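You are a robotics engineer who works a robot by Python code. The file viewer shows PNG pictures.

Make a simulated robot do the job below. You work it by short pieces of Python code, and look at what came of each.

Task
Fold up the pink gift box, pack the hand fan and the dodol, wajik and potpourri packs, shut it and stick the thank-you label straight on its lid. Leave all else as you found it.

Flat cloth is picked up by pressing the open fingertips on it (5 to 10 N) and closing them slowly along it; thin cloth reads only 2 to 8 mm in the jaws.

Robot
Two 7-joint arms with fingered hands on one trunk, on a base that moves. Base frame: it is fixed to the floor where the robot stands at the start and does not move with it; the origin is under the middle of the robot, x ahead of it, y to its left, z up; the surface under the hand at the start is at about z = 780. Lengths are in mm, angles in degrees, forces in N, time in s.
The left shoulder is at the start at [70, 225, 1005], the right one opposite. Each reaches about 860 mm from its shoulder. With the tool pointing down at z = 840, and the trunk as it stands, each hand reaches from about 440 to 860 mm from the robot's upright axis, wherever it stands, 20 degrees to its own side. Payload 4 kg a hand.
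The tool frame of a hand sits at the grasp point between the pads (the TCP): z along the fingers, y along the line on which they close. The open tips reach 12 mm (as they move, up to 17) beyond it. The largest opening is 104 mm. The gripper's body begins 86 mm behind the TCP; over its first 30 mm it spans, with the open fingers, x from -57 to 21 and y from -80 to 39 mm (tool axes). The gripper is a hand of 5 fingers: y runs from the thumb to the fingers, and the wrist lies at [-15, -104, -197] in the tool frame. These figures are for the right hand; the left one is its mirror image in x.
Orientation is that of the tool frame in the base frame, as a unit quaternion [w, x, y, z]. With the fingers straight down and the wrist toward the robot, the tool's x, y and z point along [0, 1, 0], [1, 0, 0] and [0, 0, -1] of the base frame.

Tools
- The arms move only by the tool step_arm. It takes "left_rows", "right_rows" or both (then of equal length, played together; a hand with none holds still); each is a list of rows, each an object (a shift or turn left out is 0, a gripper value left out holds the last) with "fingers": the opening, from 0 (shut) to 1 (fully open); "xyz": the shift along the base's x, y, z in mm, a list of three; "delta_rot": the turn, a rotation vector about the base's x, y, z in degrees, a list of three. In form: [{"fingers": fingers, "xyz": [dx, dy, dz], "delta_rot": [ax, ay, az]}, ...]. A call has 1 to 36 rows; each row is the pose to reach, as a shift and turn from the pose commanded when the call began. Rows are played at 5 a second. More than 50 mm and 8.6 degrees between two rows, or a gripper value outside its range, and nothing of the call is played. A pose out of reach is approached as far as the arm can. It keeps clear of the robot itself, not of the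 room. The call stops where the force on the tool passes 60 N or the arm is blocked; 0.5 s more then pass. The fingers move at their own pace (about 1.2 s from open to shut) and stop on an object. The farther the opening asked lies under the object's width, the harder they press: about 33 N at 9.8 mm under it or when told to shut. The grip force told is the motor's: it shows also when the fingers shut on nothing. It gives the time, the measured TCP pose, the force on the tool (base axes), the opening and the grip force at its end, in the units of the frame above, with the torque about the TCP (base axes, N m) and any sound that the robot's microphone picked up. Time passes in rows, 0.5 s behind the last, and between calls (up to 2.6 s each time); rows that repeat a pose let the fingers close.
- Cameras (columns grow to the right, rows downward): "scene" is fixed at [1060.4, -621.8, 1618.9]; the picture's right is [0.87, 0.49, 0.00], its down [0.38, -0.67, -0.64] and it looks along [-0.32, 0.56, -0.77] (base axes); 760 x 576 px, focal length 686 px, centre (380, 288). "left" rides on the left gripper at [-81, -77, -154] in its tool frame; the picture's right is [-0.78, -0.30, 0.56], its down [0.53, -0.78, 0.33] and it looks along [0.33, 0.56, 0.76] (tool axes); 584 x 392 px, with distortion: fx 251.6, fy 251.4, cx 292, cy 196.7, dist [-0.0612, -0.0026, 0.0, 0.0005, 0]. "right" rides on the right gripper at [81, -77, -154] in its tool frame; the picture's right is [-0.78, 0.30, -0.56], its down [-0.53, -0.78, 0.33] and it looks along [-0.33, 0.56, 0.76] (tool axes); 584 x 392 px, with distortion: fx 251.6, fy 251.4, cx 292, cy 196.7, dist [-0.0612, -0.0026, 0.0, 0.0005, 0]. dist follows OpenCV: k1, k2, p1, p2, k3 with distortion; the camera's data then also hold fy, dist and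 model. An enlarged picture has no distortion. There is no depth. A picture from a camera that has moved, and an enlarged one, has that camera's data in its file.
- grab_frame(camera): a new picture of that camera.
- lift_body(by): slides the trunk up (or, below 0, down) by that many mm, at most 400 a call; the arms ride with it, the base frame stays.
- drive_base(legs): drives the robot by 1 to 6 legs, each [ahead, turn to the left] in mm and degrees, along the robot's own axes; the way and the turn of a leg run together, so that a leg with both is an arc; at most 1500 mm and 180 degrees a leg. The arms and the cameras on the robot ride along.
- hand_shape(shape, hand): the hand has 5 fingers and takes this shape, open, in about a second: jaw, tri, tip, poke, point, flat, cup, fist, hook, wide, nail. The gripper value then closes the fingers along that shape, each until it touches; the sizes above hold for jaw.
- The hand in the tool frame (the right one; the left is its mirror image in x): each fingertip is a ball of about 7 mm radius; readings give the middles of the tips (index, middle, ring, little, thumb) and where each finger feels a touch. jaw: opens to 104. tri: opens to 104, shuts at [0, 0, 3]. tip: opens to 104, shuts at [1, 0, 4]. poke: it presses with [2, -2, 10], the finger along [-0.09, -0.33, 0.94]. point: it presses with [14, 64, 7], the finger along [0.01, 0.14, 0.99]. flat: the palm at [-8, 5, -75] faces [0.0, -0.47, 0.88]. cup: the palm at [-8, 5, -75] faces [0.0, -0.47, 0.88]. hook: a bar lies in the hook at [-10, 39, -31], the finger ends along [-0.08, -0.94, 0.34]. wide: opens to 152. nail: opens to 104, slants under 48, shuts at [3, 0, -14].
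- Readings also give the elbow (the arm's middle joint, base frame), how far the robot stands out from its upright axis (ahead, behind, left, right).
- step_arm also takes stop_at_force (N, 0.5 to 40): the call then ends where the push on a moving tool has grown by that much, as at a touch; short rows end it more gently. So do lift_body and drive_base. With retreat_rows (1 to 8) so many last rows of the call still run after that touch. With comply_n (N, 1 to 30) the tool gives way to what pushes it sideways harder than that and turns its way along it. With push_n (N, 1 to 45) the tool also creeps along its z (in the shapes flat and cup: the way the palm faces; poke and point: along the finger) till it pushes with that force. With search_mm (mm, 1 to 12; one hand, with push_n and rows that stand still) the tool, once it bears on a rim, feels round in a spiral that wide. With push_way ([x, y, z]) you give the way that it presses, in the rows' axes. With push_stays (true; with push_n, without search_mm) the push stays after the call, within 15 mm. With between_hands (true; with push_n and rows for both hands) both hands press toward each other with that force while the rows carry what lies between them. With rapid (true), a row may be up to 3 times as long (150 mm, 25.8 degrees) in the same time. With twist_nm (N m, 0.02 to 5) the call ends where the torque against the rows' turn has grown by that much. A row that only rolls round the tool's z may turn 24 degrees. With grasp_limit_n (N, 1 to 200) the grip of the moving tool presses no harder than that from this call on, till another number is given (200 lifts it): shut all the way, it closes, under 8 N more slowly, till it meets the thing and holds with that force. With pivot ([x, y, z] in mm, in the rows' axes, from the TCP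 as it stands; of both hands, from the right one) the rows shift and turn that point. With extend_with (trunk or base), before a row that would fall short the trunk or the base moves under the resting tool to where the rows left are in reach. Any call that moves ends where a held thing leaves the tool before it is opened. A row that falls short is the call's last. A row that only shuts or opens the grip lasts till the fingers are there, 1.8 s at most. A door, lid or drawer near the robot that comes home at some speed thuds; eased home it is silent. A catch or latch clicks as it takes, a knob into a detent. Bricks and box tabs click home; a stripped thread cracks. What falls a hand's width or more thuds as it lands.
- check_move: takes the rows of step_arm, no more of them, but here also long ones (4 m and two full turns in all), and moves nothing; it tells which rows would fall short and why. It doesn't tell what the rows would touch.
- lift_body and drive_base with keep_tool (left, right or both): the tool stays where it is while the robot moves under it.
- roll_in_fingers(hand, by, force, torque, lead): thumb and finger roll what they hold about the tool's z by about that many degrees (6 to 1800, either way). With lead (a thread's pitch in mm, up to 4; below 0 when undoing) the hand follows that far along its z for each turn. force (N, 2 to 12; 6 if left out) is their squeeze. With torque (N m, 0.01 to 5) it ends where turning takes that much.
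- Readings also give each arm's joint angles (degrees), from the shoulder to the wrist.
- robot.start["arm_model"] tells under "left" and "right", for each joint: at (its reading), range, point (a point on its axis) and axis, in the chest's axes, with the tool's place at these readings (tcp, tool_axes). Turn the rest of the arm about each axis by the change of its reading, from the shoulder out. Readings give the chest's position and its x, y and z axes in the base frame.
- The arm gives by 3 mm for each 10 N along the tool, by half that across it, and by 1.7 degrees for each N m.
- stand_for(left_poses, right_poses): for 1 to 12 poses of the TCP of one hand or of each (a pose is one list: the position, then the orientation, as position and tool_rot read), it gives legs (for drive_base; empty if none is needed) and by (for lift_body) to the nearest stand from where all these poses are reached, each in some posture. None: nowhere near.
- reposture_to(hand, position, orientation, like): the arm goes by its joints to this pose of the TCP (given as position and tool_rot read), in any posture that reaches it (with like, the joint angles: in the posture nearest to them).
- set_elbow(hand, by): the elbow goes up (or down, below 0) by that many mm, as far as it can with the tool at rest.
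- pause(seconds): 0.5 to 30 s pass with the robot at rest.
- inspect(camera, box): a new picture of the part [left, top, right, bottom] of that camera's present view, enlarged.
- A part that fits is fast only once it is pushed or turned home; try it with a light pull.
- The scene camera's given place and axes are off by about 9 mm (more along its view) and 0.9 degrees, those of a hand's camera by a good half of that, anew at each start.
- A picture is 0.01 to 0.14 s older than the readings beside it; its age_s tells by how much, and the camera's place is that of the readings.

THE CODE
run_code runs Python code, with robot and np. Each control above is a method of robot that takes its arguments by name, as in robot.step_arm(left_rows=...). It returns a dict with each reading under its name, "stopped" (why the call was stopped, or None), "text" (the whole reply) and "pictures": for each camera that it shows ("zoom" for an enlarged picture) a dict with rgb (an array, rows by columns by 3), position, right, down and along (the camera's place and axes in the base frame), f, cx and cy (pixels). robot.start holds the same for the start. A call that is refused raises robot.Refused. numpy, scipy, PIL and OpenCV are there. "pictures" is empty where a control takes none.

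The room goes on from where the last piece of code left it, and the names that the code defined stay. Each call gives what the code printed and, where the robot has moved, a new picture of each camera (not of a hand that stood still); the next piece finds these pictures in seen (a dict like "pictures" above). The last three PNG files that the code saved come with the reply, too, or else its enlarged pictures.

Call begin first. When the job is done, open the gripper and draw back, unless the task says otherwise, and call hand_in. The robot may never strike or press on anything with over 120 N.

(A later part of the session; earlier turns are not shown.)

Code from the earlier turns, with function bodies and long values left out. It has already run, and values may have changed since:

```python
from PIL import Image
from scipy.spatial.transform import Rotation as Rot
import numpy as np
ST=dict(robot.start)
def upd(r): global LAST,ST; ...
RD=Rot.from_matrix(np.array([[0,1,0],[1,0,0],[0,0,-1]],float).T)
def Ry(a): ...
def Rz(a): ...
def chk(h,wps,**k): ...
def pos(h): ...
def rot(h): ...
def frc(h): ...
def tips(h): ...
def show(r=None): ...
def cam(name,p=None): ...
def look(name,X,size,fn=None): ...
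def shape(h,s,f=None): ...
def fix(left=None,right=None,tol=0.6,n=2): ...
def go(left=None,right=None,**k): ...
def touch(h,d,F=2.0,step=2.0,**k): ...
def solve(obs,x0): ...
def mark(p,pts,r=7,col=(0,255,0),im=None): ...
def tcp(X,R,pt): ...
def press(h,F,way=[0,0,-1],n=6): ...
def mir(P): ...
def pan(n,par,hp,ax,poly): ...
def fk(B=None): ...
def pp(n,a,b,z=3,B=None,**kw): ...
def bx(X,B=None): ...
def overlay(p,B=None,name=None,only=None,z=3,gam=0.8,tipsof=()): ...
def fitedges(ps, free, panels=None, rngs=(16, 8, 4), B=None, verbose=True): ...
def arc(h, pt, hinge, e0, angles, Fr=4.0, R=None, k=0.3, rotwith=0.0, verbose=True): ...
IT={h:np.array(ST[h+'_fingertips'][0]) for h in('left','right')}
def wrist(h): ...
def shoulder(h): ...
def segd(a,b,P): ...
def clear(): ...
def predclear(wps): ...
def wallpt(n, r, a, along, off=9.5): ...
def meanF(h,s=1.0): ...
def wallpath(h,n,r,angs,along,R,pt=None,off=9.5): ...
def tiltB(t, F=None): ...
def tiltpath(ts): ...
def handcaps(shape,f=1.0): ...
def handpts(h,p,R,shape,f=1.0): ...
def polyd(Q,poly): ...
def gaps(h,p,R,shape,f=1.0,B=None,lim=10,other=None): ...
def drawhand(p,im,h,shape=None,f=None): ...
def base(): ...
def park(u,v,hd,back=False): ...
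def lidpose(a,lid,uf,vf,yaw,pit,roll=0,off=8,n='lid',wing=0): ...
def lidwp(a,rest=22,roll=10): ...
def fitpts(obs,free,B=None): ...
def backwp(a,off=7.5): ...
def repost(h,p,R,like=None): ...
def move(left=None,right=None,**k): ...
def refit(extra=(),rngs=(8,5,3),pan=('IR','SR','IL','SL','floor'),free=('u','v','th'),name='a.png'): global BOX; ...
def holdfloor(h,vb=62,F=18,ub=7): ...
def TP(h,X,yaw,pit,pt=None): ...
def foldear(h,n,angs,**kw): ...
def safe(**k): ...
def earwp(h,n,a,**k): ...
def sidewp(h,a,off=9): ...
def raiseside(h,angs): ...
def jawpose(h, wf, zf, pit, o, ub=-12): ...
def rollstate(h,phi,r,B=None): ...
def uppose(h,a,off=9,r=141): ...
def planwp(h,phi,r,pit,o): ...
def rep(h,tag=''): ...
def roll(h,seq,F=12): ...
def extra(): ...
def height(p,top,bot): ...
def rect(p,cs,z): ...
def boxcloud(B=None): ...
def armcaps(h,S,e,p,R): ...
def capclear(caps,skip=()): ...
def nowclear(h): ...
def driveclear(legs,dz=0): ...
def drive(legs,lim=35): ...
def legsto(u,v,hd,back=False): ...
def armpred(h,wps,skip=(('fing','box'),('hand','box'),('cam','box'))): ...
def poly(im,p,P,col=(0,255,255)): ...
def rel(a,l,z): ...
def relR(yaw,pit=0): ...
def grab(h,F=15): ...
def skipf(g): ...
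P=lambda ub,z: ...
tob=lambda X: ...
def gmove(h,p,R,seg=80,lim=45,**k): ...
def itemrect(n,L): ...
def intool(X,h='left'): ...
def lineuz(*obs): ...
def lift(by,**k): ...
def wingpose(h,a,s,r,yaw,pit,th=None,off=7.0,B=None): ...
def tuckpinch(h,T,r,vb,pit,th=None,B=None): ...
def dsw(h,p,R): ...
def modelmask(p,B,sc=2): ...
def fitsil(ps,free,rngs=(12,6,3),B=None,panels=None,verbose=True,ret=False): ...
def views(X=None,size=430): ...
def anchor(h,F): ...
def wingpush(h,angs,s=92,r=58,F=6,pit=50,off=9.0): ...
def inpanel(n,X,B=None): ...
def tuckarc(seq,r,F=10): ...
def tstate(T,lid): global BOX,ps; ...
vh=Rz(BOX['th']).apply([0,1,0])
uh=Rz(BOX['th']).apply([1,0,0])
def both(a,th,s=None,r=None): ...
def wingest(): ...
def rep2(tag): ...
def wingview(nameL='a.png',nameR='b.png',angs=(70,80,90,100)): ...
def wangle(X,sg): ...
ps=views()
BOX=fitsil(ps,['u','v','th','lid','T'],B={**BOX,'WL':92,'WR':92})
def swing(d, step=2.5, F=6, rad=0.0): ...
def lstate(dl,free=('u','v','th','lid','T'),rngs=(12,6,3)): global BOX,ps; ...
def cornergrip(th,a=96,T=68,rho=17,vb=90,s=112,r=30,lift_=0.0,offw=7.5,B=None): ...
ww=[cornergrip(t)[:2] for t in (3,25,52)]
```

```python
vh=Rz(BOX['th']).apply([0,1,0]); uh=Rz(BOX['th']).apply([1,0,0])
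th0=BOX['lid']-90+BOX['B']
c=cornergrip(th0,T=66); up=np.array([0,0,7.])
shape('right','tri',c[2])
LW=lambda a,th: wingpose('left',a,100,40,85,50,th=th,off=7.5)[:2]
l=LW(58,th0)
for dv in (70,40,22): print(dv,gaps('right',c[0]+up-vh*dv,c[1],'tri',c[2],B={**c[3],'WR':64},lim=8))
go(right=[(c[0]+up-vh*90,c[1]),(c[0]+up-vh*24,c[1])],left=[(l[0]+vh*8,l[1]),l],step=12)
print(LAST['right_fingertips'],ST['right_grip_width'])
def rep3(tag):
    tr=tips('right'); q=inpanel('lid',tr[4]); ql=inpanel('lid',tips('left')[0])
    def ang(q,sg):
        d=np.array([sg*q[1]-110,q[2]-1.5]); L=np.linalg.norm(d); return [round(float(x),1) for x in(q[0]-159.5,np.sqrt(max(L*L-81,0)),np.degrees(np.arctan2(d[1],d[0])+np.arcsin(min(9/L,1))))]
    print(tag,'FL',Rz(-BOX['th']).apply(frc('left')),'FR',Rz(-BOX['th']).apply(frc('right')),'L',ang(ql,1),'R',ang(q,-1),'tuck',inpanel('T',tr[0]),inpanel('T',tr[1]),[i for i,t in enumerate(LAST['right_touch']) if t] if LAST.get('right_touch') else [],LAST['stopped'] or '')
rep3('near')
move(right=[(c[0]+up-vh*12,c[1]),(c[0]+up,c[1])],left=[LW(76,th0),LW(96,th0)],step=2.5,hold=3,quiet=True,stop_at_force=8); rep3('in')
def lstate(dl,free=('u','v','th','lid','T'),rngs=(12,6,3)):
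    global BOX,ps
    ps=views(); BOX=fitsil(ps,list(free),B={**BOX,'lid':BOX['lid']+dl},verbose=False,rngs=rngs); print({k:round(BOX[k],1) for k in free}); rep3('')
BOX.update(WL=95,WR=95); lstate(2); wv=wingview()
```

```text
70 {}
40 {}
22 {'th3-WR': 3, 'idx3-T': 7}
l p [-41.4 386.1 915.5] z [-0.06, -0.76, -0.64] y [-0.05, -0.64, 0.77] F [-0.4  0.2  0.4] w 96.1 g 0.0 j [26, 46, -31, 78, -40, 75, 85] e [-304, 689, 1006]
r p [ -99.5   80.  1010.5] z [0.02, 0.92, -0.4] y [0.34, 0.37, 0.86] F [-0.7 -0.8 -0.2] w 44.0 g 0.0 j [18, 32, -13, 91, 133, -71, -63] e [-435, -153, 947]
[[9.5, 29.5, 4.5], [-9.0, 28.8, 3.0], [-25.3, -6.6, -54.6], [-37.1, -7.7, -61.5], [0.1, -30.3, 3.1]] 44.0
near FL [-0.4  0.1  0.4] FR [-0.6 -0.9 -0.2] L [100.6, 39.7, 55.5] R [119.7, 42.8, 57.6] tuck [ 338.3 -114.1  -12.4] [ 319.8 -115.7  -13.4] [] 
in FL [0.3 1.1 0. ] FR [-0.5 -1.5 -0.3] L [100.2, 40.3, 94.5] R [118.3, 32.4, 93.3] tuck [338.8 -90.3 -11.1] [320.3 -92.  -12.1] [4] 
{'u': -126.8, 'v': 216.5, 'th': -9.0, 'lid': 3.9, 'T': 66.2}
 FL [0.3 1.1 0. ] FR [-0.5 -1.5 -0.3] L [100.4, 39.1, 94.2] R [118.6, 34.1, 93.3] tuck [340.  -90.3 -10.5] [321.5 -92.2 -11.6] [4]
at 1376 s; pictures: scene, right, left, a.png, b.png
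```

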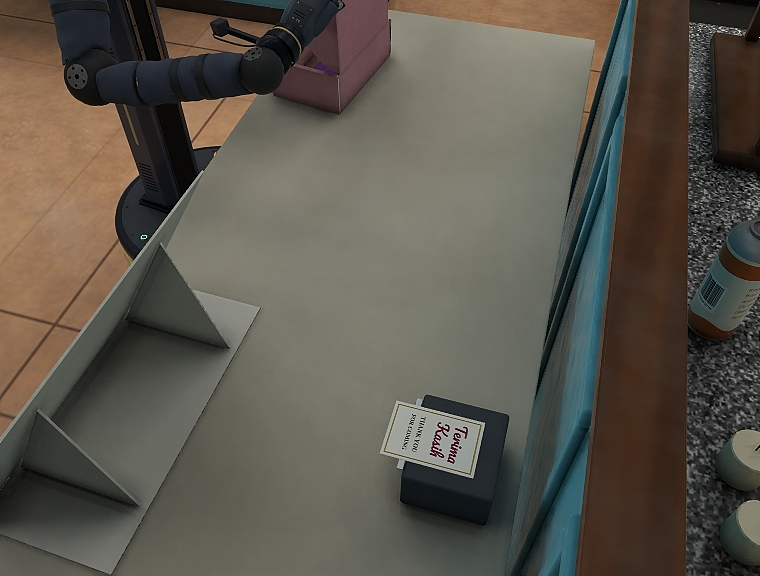

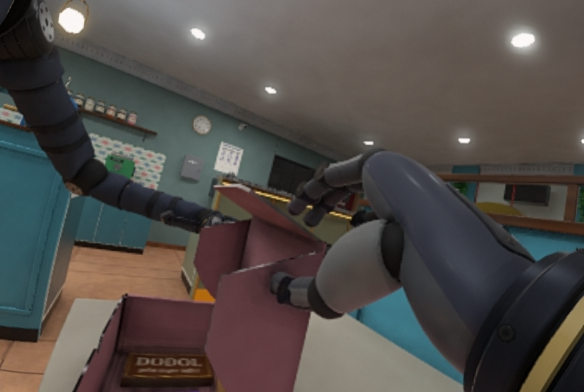

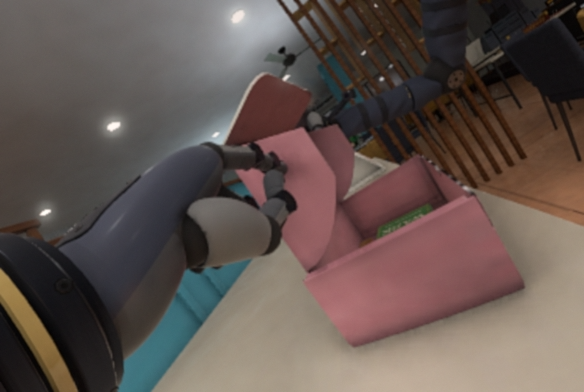

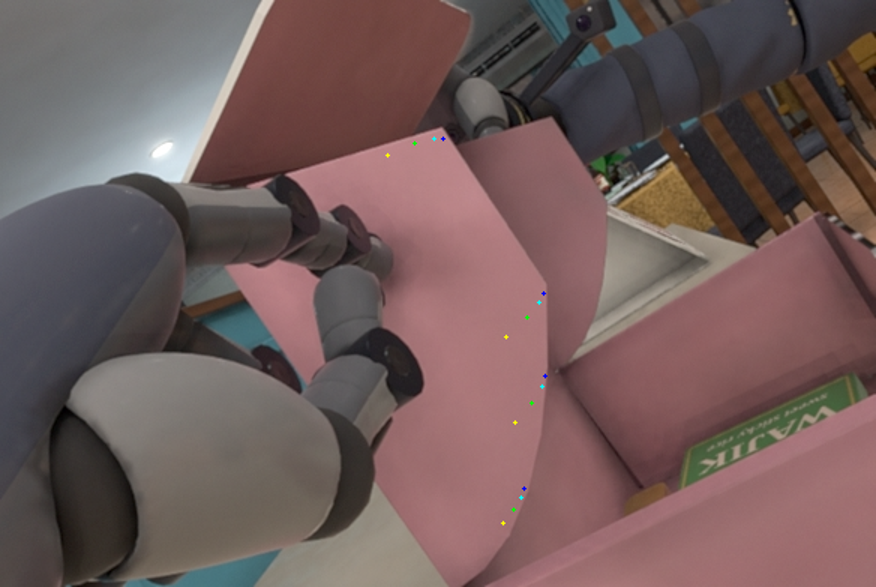

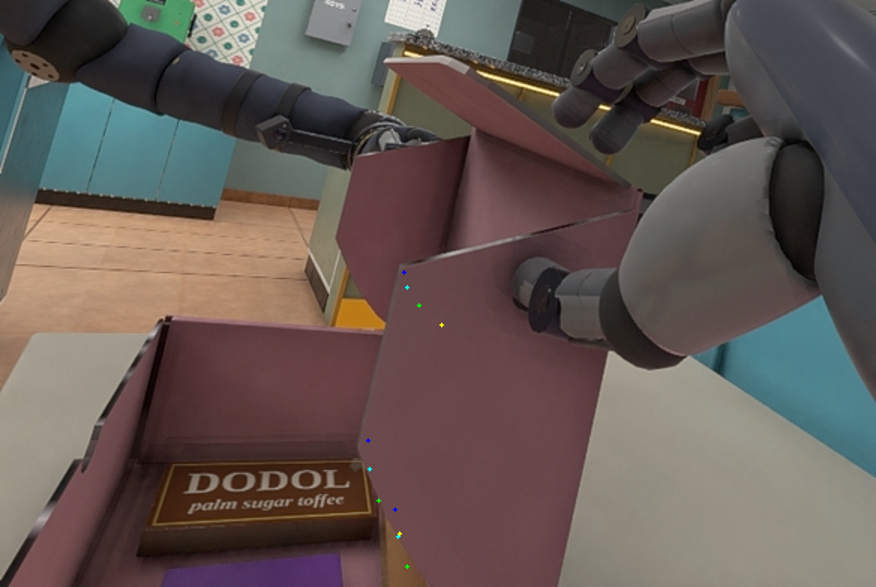

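```python
move(right=(pos('right')+[0,0,-14],None),step=1.5,stop_at_force=4,hold=1,quiet=True); rep3('press')
def swing(d,step=3,F=8,rad=0.0):
    H=pp('lid',159.5,0,1.5); ax=-Rz(BOX['th']).apply([0,1,0]); n=int(np.ceil(abs(d)/3)); L=[];Rr=[]
    tip=pos('left')+rot('left').apply(IT['left'])
    for i in range(1,n+1):
        Q=Rot.from_rotvec(ax*np.radians(d*i/n))
        L.append((pos('left')+H+Q.apply(tip-H)-tip,None))
        q=Q.apply(pos('right')-H); pr=q-ax*(q@ax); Rr.append((H+q+pr/np.linalg.norm(pr)*rad*i/n,Q*rot('right')))
    move(left=L,right=Rr,step=step,hold=2,quiet=True,stop_at_force=F)
lstate(2)
swing(11); lstate(11); wv=wingview()
```

```text
press FL [-0.5  1.3 -0.2] FR [ 0.2 -0.2  1.5] L [100.9, 40.2, 95.4] R [112.4, 33.3, 92.7] tuck [334.9 -91.8  -5.8] [318.2 -91.4  -7. ] [0, 1, 4] stopped in row 8 (right hand): the force on the tool changed by as much as was asked; the commanded pose now lies on the row's line, as far along as the tool got
{'u': -126.5, 'v': 216.5, 'th': -9.1, 'lid': 4.3, 'T': 68.3}
 FL [-0.5  1.3 -0.2] FR [ 0.2 -0.2  1.5] L [101.2, 39.9, 95.4] R [112.6, 32.5, 92.8] tuck [333.7 -91.7  -7.3] [317.  -91.3  -7.8] [0, 1, 4] stopped in row 8 (right hand): the force on the tool changed by as much as was asked; the commanded pose now lies on the row's line, as far along as the tool got
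{'u': -126.6, 'v': 215.3, 'th': -8.8, 'lid': 15.5, 'T': 69.8}
 FL [-0.2  0.6 -1. ] FR [ 0.1 -1.2  2.8] L [103.0, 40.1, 93.5] R [112.4, 33.4, 97.3] tuck [335.8 -89.9  -6.2] [317.4 -89.9  -7. ] [0, 1, 4]
at 1382 s; pictures: scene, right, left, a.png, b.png
```

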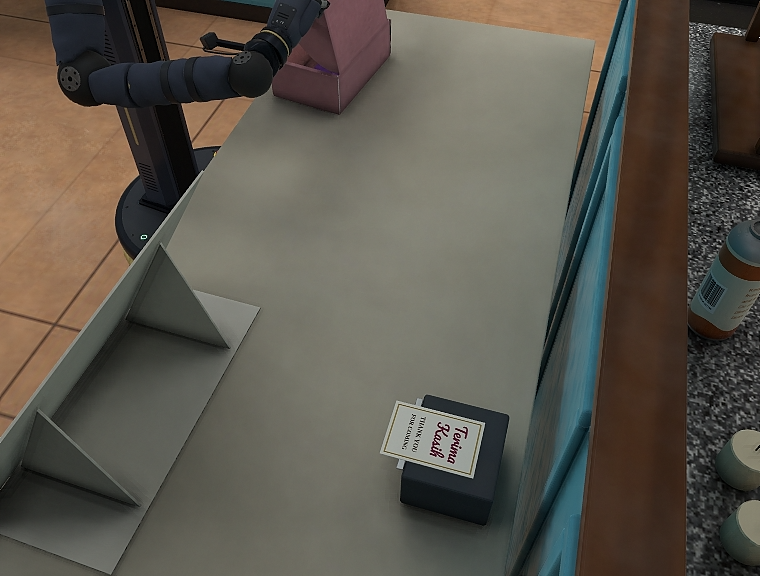

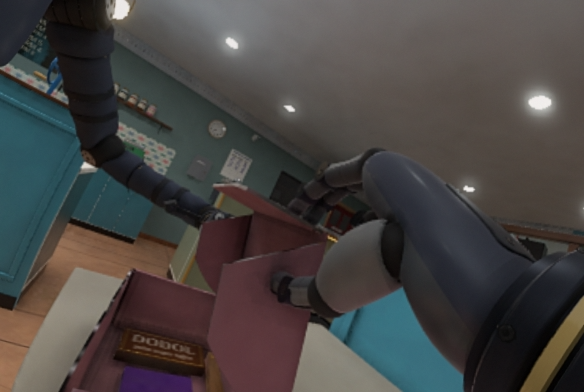

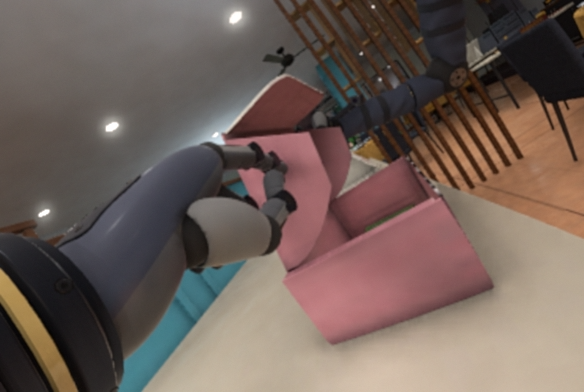

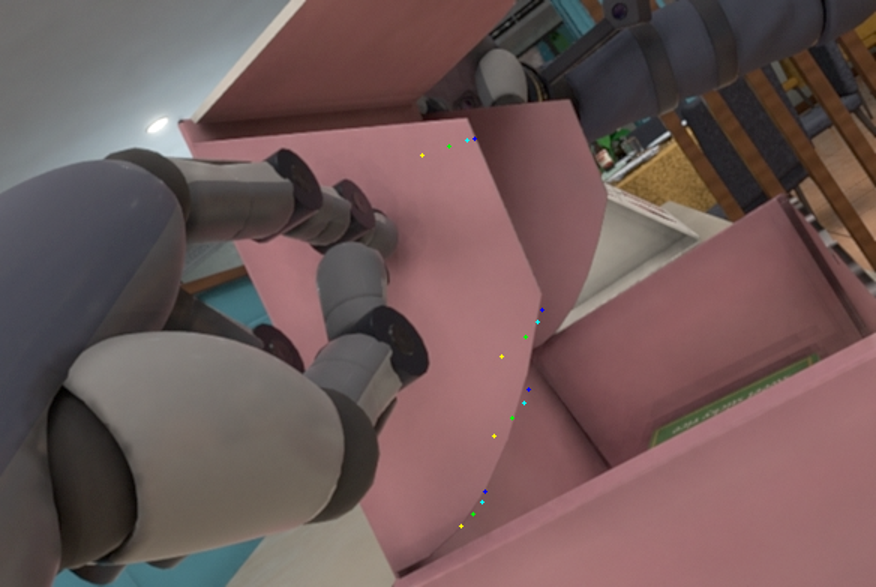

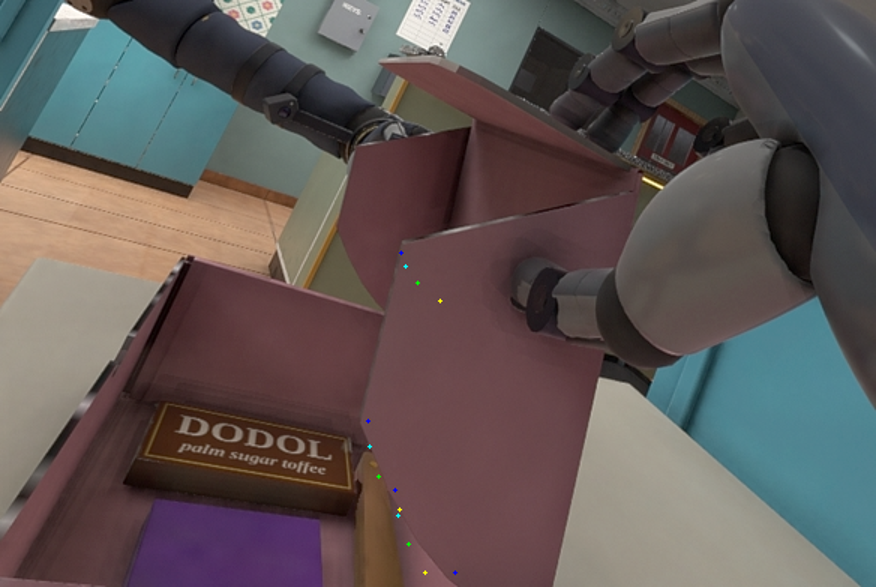

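```python
swing(9,rad=-0.7); lstate(9,free=('u','v','th','B','lid','T')); print(BOX['B'])
p=cam('left'); Image.fromarray(p['rgb'].astype(np.uint8)).save('c.png')
if not LAST['stopped']:
    swing(10,rad=-0.5); lstate(10,free=('u','v','th','B','lid','T'))
wv=wingview()
```

```text
{'u': -126.7, 'v': 216.0, 'th': -8.9, 'B': 93.2, 'lid': 17.2, 'T': 75.0}
 FL [ 0.6  2.3 -0.1] FR [-0.5 -1.4  4.6] L [96.6, 38.3, 96.1] R [108.6, 31.1, 93.3] tuck [334.5 -91.3  -5.6] [316.8 -90.7  -5.1] [0, 1, 4] 
93.22588388113246
{'u': -127.8, 'v': 217.6, 'th': -9.1, 'B': 92.0, 'lid': 28.2, 'T': 77.8}
 FL [ 0.1  1.7 -0.1] FR [ 1.3 -0.6  4.1] L [97.5, 38.9, 97.8] R [109.2, 32.0, 92.0] tuck [335.  -92.1  -6.8] [316.6 -92.2  -4.2] [1, 4]
at 1387 s; pictures: scene, right, left, c.png, a.png, b.png
```

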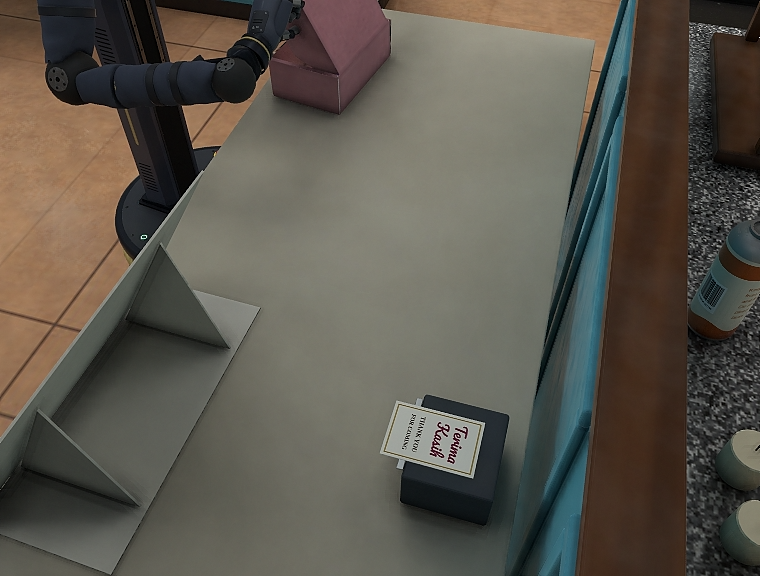

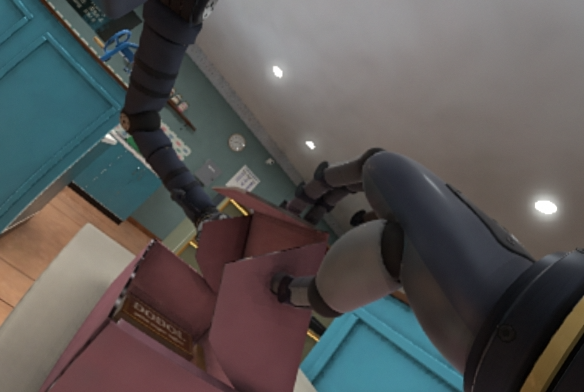

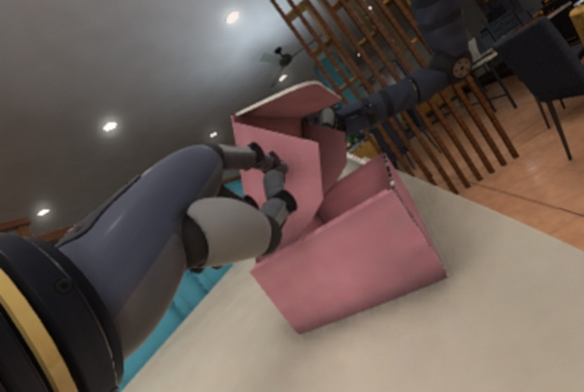

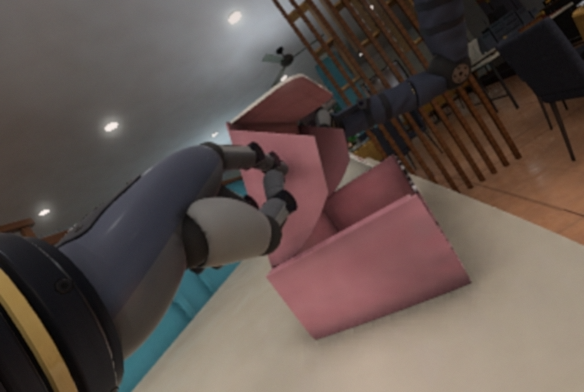

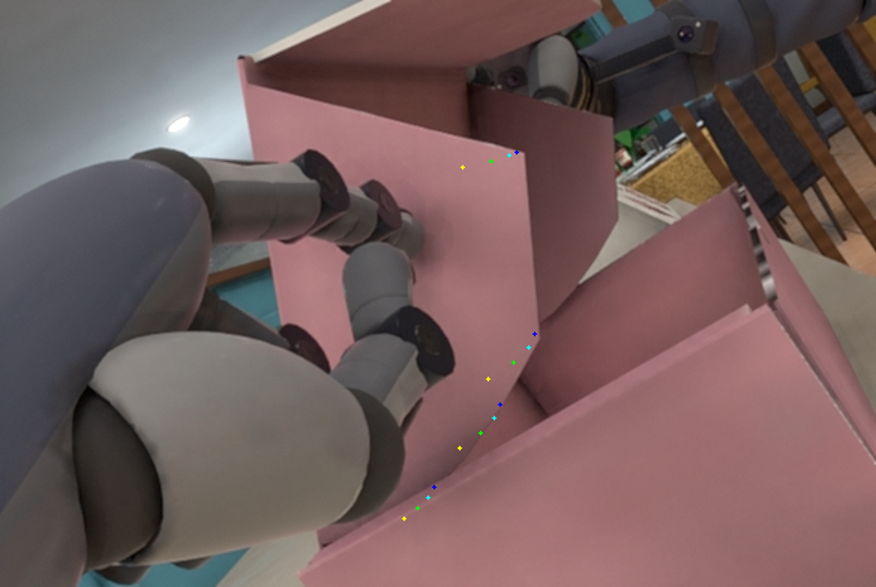

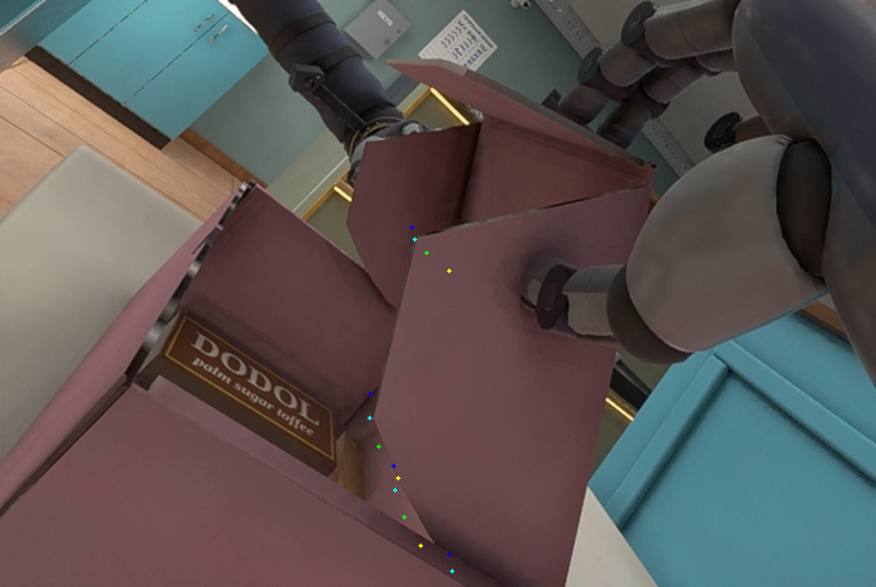

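```python
BOX['B']=91.5
swing(12,rad=-0.3); lstate(12,free=('u','v','th','B','lid','T'))
print(gaps('left',pos('left'),rot('left'),'point',1.0,lim=15),gaps('right',pos('right'),rot('right'),'tri',0.42,lim=15))
ok=not LAST['stopped']
wv=wingview()
```

```text
{'u': -126.6, 'v': 217.0, 'th': -8.7, 'B': 92.8, 'lid': 40.4, 'T': 76.5}
 FL [-0.8  1.3  0. ] FR [-1.7 -2.6  4.1] L [97.2, 35.6, 95.1] R [109.0, 31.9, 92.9] tuck [333.8 -91.1  -6.4] [315.6 -91.9  -3.6] [1, 4] 
{'idx3-WL': -1, 'idx2-WL': 14} {'mid3-T': -3, 'mid3-lid': -1, 'idx3-T': -1, 'th3-WR': 0, 'mid2-lid': 13, 'idx2-T': 13, 'mid2-T': 13, 'idx3-lid': 14, 'mid3-WR': 14}
at 1391 s; pictures: scene, right, left, a.png, b.png
```

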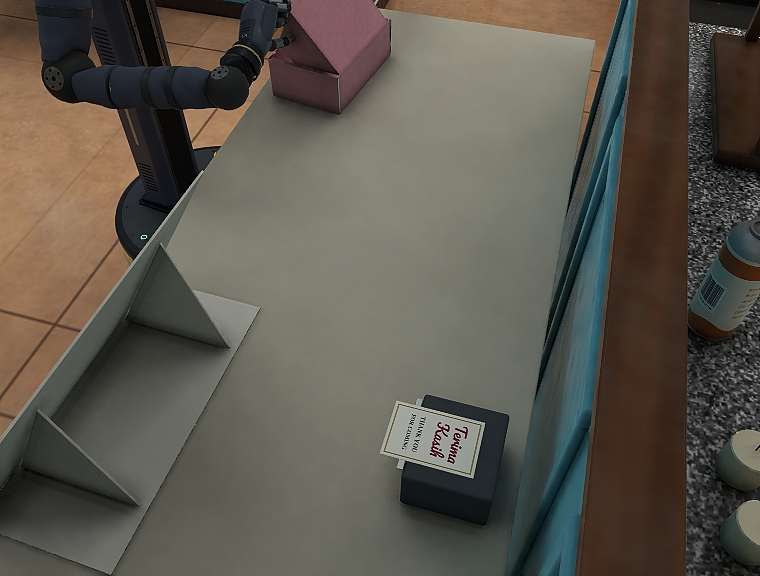

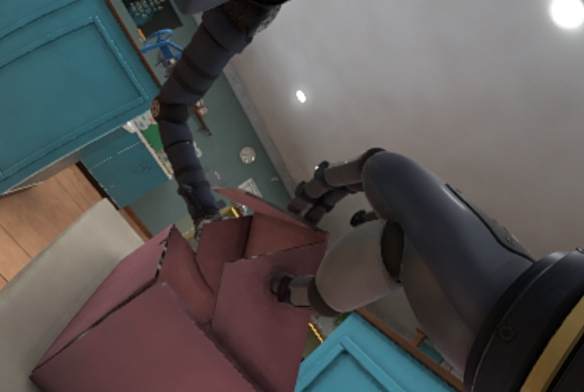

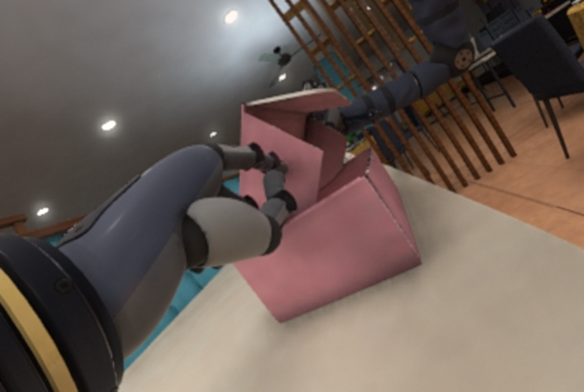

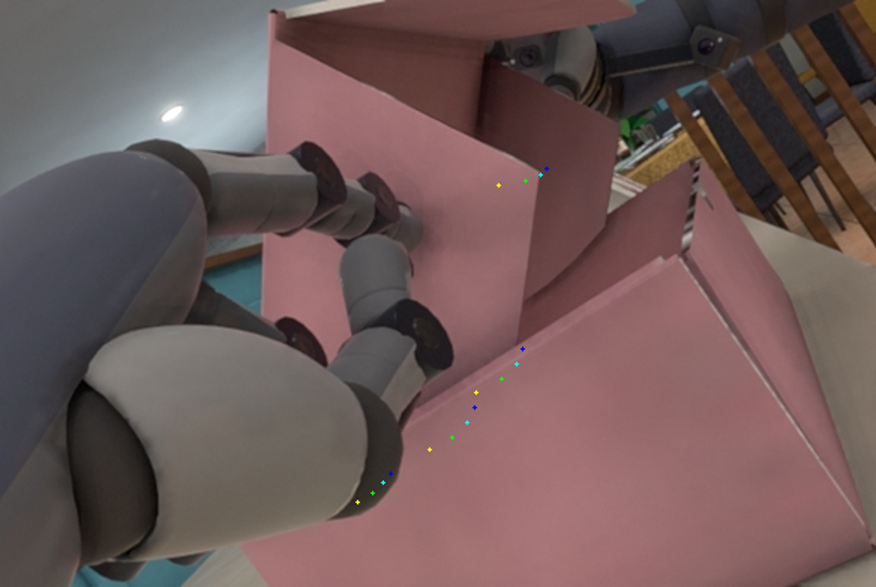

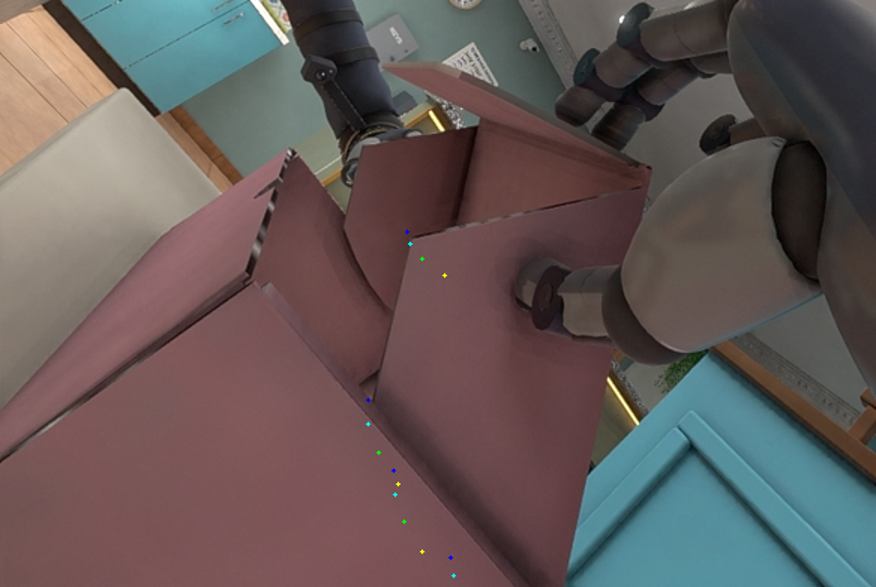

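```python
def lidfinger(th,s,vb,yaw=80,pit=25,off=7.2,B=None):
    B=dict(B or BOX); B['lid']=th+90-B['B']; X=pp('lid',159.5+s,vb,-off,B); R=Rz(B['th']-yaw)*Ry(-pit)*RD
    return tcp(X,R,IT['left']),R,B
def tuckfinger(th,T,rho,vb,yaw=60,pit=45,off=7.2,B=None):
    B={**(B or BOX),'T':T}; B['lid']=th+90-B['B']; X=pp('T',308.5+rho,vb,-off,B); R=Rz(B['th']+yaw)*Ry(-pit)*RD
    return tcp(X,R,IT['right']),R,B
BOX.update(WL=90,WR=90); th0=BOX['lid']-90+BOX['B']
for th in (43,64,90):
    a=lidfinger(th,65,60); print(th,a[0],gaps('left',a[0],a[1],'point',1.0,B=a[2],lim=10),round(dsw('left',a[0],a[1])))
for th,T in ((45,66),(48,106),(64,108)):
    a=tuckfinger(th,T,55,-50); l=lidfinger(th,65,60); print(th,a[0],gaps('right',a[0],a[1],'point',1.0,B=a[2],lim=10,other=('left',l[0],l[1],'point',1.0)),round(dsw('right',a[0],a[1])))
a=lidfinger(th0,65,60,off=30)
pathL=[(pos('left')+vh*35+[0,0,10],rot('left')),(pos('left')+vh*45+uh*60+[0,0,80],Rz(BOX['th']-82)*Ry(-35)*RD),(a[0]+vh*60+[0,0,15],a[1]),a[:2]]
chk('left',pathL+[lidfinger(t,65,60)[:2] for t in (43,64,90)])
```

```text
43 [-71.1 328.3 891.3] {'th3-lid': -2, 'th3-WL': -2, 'idx3-lid': 0, 'th2-lid': 2, 'th2-WL': 2, 'idx2-lid': 9} 434
64 [-87.6 330.8 874.1] {'idx3-lid': 0, 'th3-lid': 4, 'th3-WL': 4, 'th2-lid': 7, 'th2-WL': 7} 427
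90 [-97.9 332.4 846.5] {'idx3-lid': 0, 'mid2-SL': 7, 'mid3-SL': 7, 'mid2-PL': 7, 'mid3-PL': 7, 'mid2-IL': 9} 432
45 [-237.6  136.8  913. ] {'mid2-T': -3, 'mid1-T': -2, 'idx3-T': 0, 'ring1-T': 1, 'ring2-T': 2, 'th3-T': 5} 287
48 [-220.6  134.2  873.3] {'mid1-T': -1, 'idx3-T': 0, 'mid2-T': 0, 'ring1-T': 1, 'ring1-WR': 1, 'ring2-T': 2, 'ring2-WR': 2} 329
64 [-228.1  135.3  831.3] {'ring2-SR': -6, 'ring2-PR': -6, 'mid2-F': -4, 'ring2-FER': -2, 'ring2-F': -1, 'mid1-T': -1, 'mid2-FER': -1, 'ring1-PR': -1, 'ring2-IR': -1, 'idx3-T': 0, 'mid2-T': 0, 'ring1-IR': 0, 'ring1-WR': 0, 'mid3-F': 1, 'mid1-F': 1, 'ring1-T': 1, 'mid3-FER': 1, 'ring1-SR': 1, 'ring2-WR': 1, 'ring2-T': 2, 'ring1-FER': 2, 'idx3-F': 3, 'mid2-SR': 3, 'mid2-PR': 3, 'mid2-IR': 3, 'ring1-F': 4, 'mid3-SR': 4, 'ring3-SR': 5, 'ring3-F': 7, 'ring3-FER': 7, 'idx2-T': 8, 'lit1-SR': 8, 'ring3-PR': 8, 'lit1-PR': 8, 'mid3-IR': 8, 'lit2-SR': 9, 'lit2-PR': 9, 'mid3-PR': 9, 'mid1-PR': 9, 'mid1-IR': 9, 'mid1-WR': 10} 361
every row is in reach
left fingertips at the last pose, as now bent (base frame): [[315.0, 509.0, 872.0], [316.0, 599.0, 895.0], [329.0, 606.0, 898.0], [340.0, 612.0, 902.0], [301.0, 546.0, 883.0]]
at 1391 s; pictures: scene
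```

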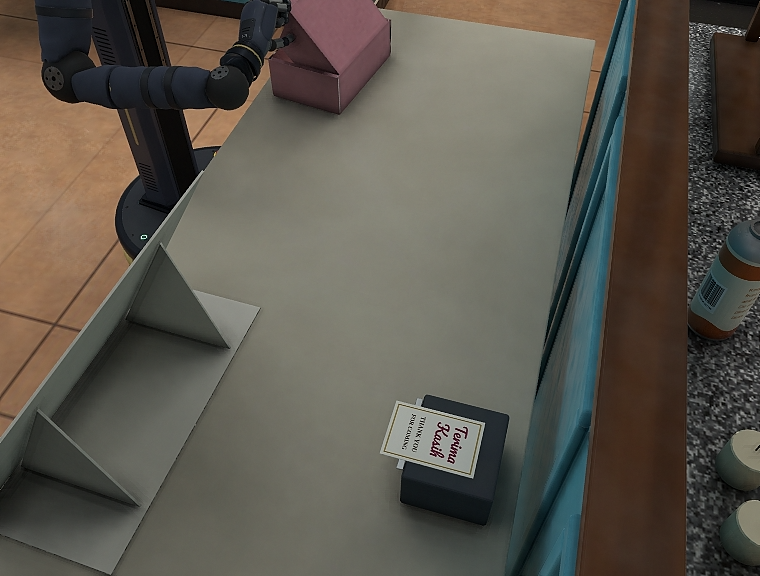

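```python
def worst(g,ok): 
    v=[(d,k) for k,d in g.items() if k not in ok]; return min(v) if v else (25,'')
for yaw,pit,vb in [(95,25,85),(100,25,75),(90,15,88),(105,20,60),(90,35,90)]:
    print('L',yaw,pit,vb,[worst(gaps('left',*lidfinger(th,65,vb,yaw,pit)[:2],'point',1.0,B=lidfinger(th,65,vb)[2],lim=25),('idx3-lid','idx2-lid')) for th in (43,64,90)])
for yaw,pit,vb in [(30,45,-20),(30,60,-20),(15,55,-10),(40,60,-80),(45,60,-20),(30,70,-20)]:
    print('R',yaw,pit,vb,[worst(gaps('right',*tuckfinger(th,T,55,vb,yaw,pit)[:2],'point',1.0,B=tuckfinger(th,T,55,vb)[2],lim=25),('idx3-T','idx2-T','idx3-F')) for th,T in ((45,66),(48,106),(64,108))])
```

```text
L 95 25 85 [(12, 'th3-WL'), (14, 'th3-WL'), (11, 'th3-PL')]
L 100 25 75 [(9, 'th3-WL'), (11, 'th3-WL'), (9, 'mid2-PL')]
L 90 15 88 [(14, 'th3-WL'), (16, 'idx3-WL'), (16, 'idx3-WL')]
L 105 20 60 [(13, 'th3-lid'), (14, 'th3-lid'), (10, 'mid2-PL')]
L 90 35 90 [(11, 'idx2-WL'), (12, 'idx3-WL'), (7, 'th3-PL')]
R 30 45 -20 [(6, 'ring1-T'), (20, 'ring1-T'), (15, 'ring1-F')]
R 30 60 -20 [(-4, 'ring1-T'), (13, 'ring1-T'), (11, 'ring1-F')]
R 15 55 -10 [(9, 'mid1-T'), (25, ''), (15, 'idx2-F')]
R 40 60 -80 [(12, 'th3-T'), (21, 'mid1-T'), (6, 'mid1-F')]
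R 45 60 -20 [(-10, 'ring1-T'), (-2, 'ring1-T'), (-5, 'ring1-F')]
R 30 70 -20 [(-5, 'mid1-T'), (8, 'ring1-T'), (8, 'ring1-F')]
at 1391 s; pictures: none, as the robot has not moved
```

```python
LF=lambda th,off=7.2,s=65: lidfinger(th,s,85,92,18,off=off)[:2]
a=LF(th0,off=28)
pathL=[(pos('left')+vh*35+[0,0,10],rot('left')),(pos('left')+vh*50+uh*70+[0,0,60],Rz(BOX['th']-88)*Ry(-32)*RD),(a[0]+vh*55+[0,0,12],a[1]),a]
p,R=pos('left'),rot('left')
for w_ in pathL:
    for t in(0.33,0.66,1):
        g=gaps('left',p+(w_[0]-p)*t,Rot.from_rotvec((w_[1]*R.inv()).as_rotvec()*t)*R,'point',1.0,lim=8)
        if g: print(g)
    p,R=w_
go(left=pathL,step=12)
lstate(0,free=('u','v','th','B','lid','T')); th0=BOX['lid']-90+BOX['B']
move(left=LF(th0,off=9),step=4,quiet=True,stop_at_force=4)
move(left=LF(th0+3.5),step=1,hold=2,quiet=True,stop_at_force=5); rep3('left on lid'); print(LAST['left_touch'])
```

```text
{'idx3-WL': 8}
l p [-38.8 348.2 911.5] z [-0.06, -0.3, -0.95] y [-0.18, -0.93, 0.31] F [ 1.  -0.   0.1] w 96.1 g 0.0 j [45, 47, -48, 90, -69, 70, 111] e [-245, 684, 1053]
r p [-179.2  116.6  947.9] z [0.32, 0.87, -0.37] y [-0.29, 0.47, 0.83] F [-0.4 -0.8  2.3] w 43.9 g 0.2 j [1, 26, -7, 101, 127, -81, -108] e [-506, -114, 910]
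{'u': -125.7, 'v': 217.3, 'th': -8.7, 'B': 90.1, 'lid': 44.0, 'T': 71.9}
 FL [1.  0.1 0.1] FR [-0.3 -0.9  2.3] L [64.9, 37.4, -119.2] R [112.9, 33.4, 91.9] tuck [335.9 -91.4  -7. ] [318.4 -91.8  -6.1] [1, 4] 
left on lid FL [2.2 1.  1.9] FR [-2.9 -0.7  1.5] L [66.8, 25.4, -149.6] R [110.8, 32.8, 90.3] tuck [333.3 -91.7  -7.6] [315.4 -93.4  -5.9] [1, 4] 
[[-18.3, 65.7, 4.0], None, None, None, None]
at 1401 s; pictures: scene, left, 1601_zoom.png
```

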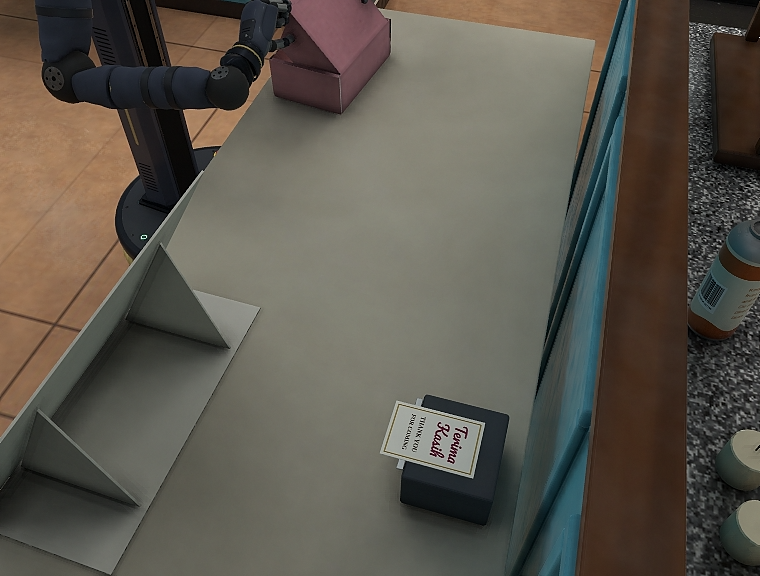

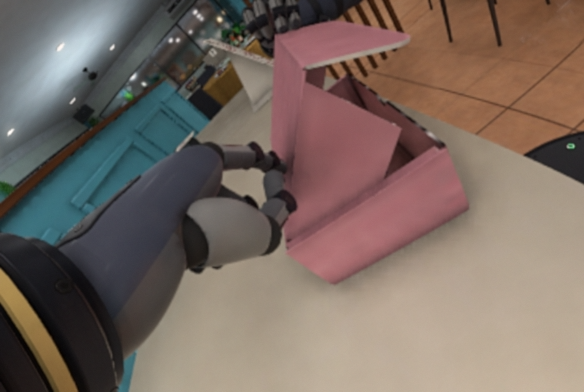

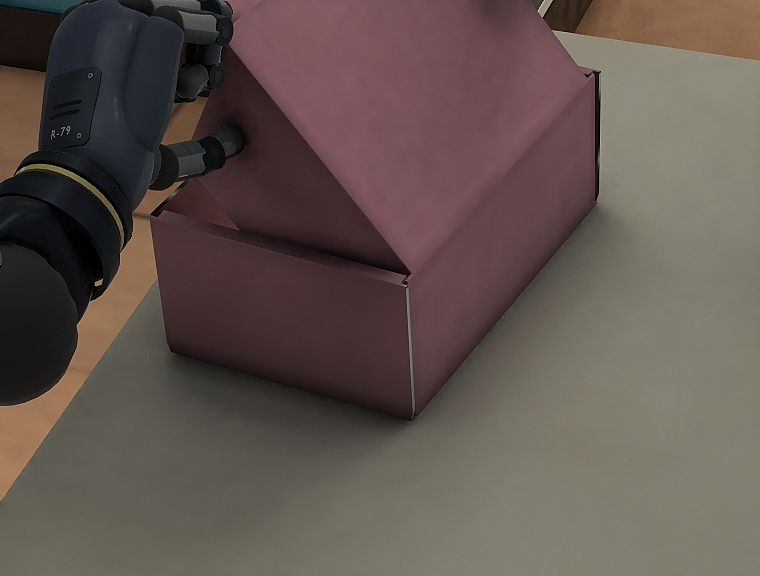

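```python
nT=pp('T',320,0,-1)-pp('T',320,0,0)
move(right=[(pos('right')+nT*12-vh*3,None),(pos('right')+nT*16-vh*80,None)],step=5,hold=1,quiet=True)
def rep3(tag): print(tag,'FL',Rz(-BOX['th']).apply(frc('left')),'FR',Rz(-BOX['th']).apply(frc('right')),'L on lid',inpanel('lid',tips('left')[0]),'R on tuck',inpanel('T',tips('right')[0]),LAST['stopped'] or '')
shape('right','point',1.0)
BOX['T']=66; lstate(2,free=('u','v','th','B','lid','T')); overlay(ps[2],name='a.png'); overlay(ps[1],name='b.png'); show(); print(base())
```

```text
Traceback (most recent call last):
  File "code195", line 2, in <module>
    move(right=[(pos('right')+nT*12-vh*3,None),(pos('right')+nT*16-vh*80,None)],step=5,hold=1,quiet=True)
    ~~~~^^^^^^^^^^^^^^^^^^^^^^^^^^^^^^^^^^^^^^^^^^^^^^^^^^^^^^^^^^^^^^^^^^^^^^^^^^^^^^^^^^^^^^^^^^^^^^^^^
  File "code61", line 4, in move
    w=predclear([right] if isinstance(right,tuple) else right)
  File "code36", line 10, in predclear
    d=np.linalg.norm(W-S); n=(W-S)/d; a=(LU**2-LF**2+d*d)/(2*d); rr=np.sqrt(max(LU**2-a*a,1)); c=S+n*a
                                               ~~^^~
TypeError: unsupported operand type(s) for ** or pow(): 'function' and 'int'
at 1401 s; pictures: none, as the robot has not moved
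```

```python
LFP=LF; LF=311.74113508301133
move(right=[(pos('right')+nT*12-vh*3,None),(pos('right')+nT*16-vh*80,None)],step=5,hold=1,quiet=True)
def rep3(tag): print(tag,'FL',Rz(-BOX['th']).apply(frc('left')),'FR',Rz(-BOX['th']).apply(frc('right')),'L on lid',inpanel('lid',tips('left')[0]),'R on tuck',inpanel('T',tips('right')[0]),LAST['stopped'] or '')
shape('right','point',1.0)
BOX['T']=66; lstate(2,free=('u','v','th','B','lid','T')); overlay(ps[2],name='a.png'); overlay(ps[1],name='b.png'); show(); print(base())
```

```text
{'u': -128.5, 'v': 217.5, 'th': -7.0, 'B': 92.0, 'lid': 42.1, 'T': 68.8}
 FL [ 0.5 -0.1  0.9] FR [-1.3  0.4  0.4] L on lid [218.6  81.6  -9.1] R on tuck [ 342.4 -158.5  -52.6] 
l p [-54.5 350.4 894.5] z [-0.05, -0.31, -0.95] y [-0.18, -0.93, 0.31] F [ 0.5 -0.1  0.9] w 96.1 g 0.0 j [41, 49, -48, 93, -69, 68, 110] e [-260, 692, 1047]
r p [-198.6   38.6  961.8] z [0.32, 0.87, -0.38] y [-0.29, 0.47, 0.83] F [-1.2  0.6  0.4] w 0.0 g 0.0 j [-1, 33, 2, 99, 135, -88, -107] e [-525, -147, 935]
[-553.1  264.3   -8.1]
at 1407 s; pictures: scene, right, left, a.png, b.png
```

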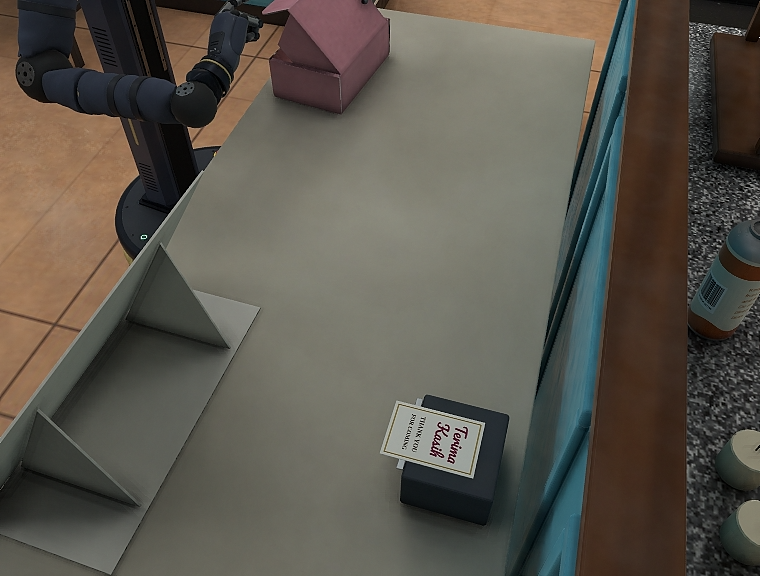

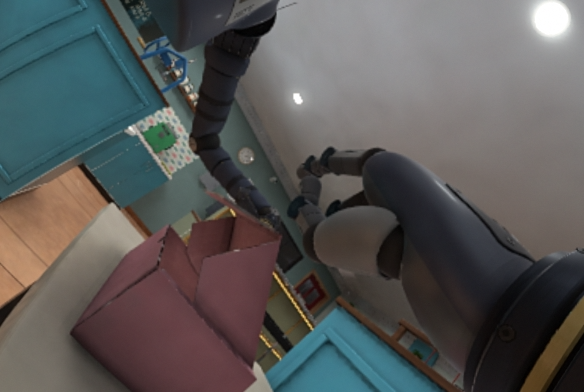

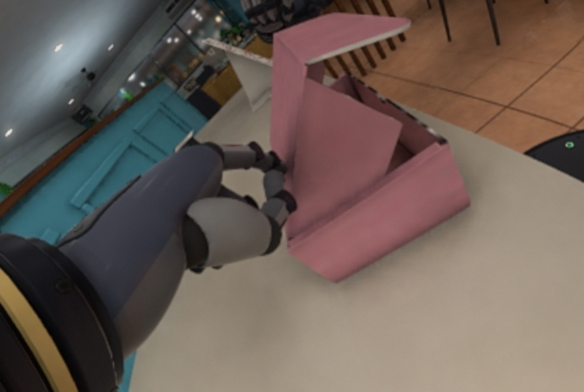

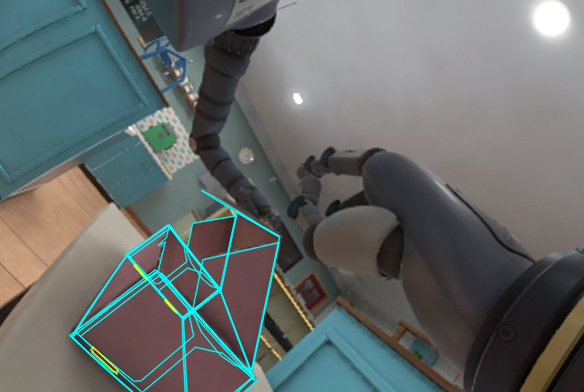

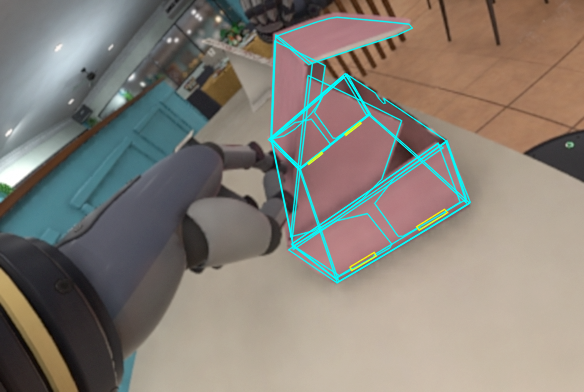

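```python
r=upd(robot.drive_base(legs=[[-130,0]],keep_tool='left')); print(r['stopped'],base()); show()
lstate(0,free=('u','v','th','B','lid','T')); th0=BOX['lid']-90+BOX['B']
vh=Rz(BOX['th']).apply([0,1,0]); uh=Rz(BOX['th']).apply([1,0,0])
TF=lambda th,T_,off=7.2,rho=55: tuckfinger(th,T_,rho,-20,22,45,off=off)[:2]
a=TF(th0,66,off=25)
pathR=[(np.array([-320,110,975.]),Rz(45)*Ry(-52)*RD),a]
def pathgaps(h,path,shape_,f=1.0,lim=10):
    p,R=pos(h),rot(h)
    for w_ in path:
        for t in(0.25,0.5,0.75,1):
            g=gaps(h,p+(w_[0]-p)*t,Rot.from_rotvec((w_[1]*R.inv()).as_rotvec()*t)*R,shape_,f,lim=lim)
            if g: print(g)
        p,R=w_[:2]
pathgaps('right',pathR,'point'); print([round(dsw('right',*w_)) for w_ in pathR],armpred('right',pathR))
chk('right',pathR+[TF(48,106),TF(64,108)])
```

```text
None [-678.9  281.8   -8.3]
l p [-52.9 350.7 894. ] z [-0.05, -0.31, -0.95] y [-0.18, -0.93, 0.31] F [ 0.4  0.2 -0.2] w 0.0 g 0.1 j [58, 30, -51, 53, -70, 80, 96] e [-306, 607, 1066]
r p [-325.6   55.1  963. ] z [0.32, 0.87, -0.38] y [-0.29, 0.47, 0.83] F [-0.4 -0.1  0. ] w 0.0 g 0.1 j [-1, 33, 2, 99, 135, -88, -107] e [-653, -133, 932]
{'u': -128.9, 'v': 217.7, 'th': -6.7, 'B': 94.5, 'lid': 37.7, 'T': -153.4}
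 FL [ 0.3  0.3 -0.2] FR [-0.4 -0.2  0. ] L on lid [214.4  82.6 -11. ] R on tuck [ 127.5 -156.8  -31.4] 
[284, 280] ({'card': (278, 'fa'), 'box': (221, 'fa'), 'disp': (648, 'fa')}, array([-687.,  -84.,  912.]), 280)
every row is in reach
right fingertips at the last pose, as now bent (base frame): [[233.0, 420.0, 875.0], [166.0, 356.0, 866.0], [168.0, 339.0, 868.0], [172.0, 328.0, 872.0], [194.0, 403.0, 871.0]]
at 1410 s; pictures: scene, right, left, 1617_zoom.png
```

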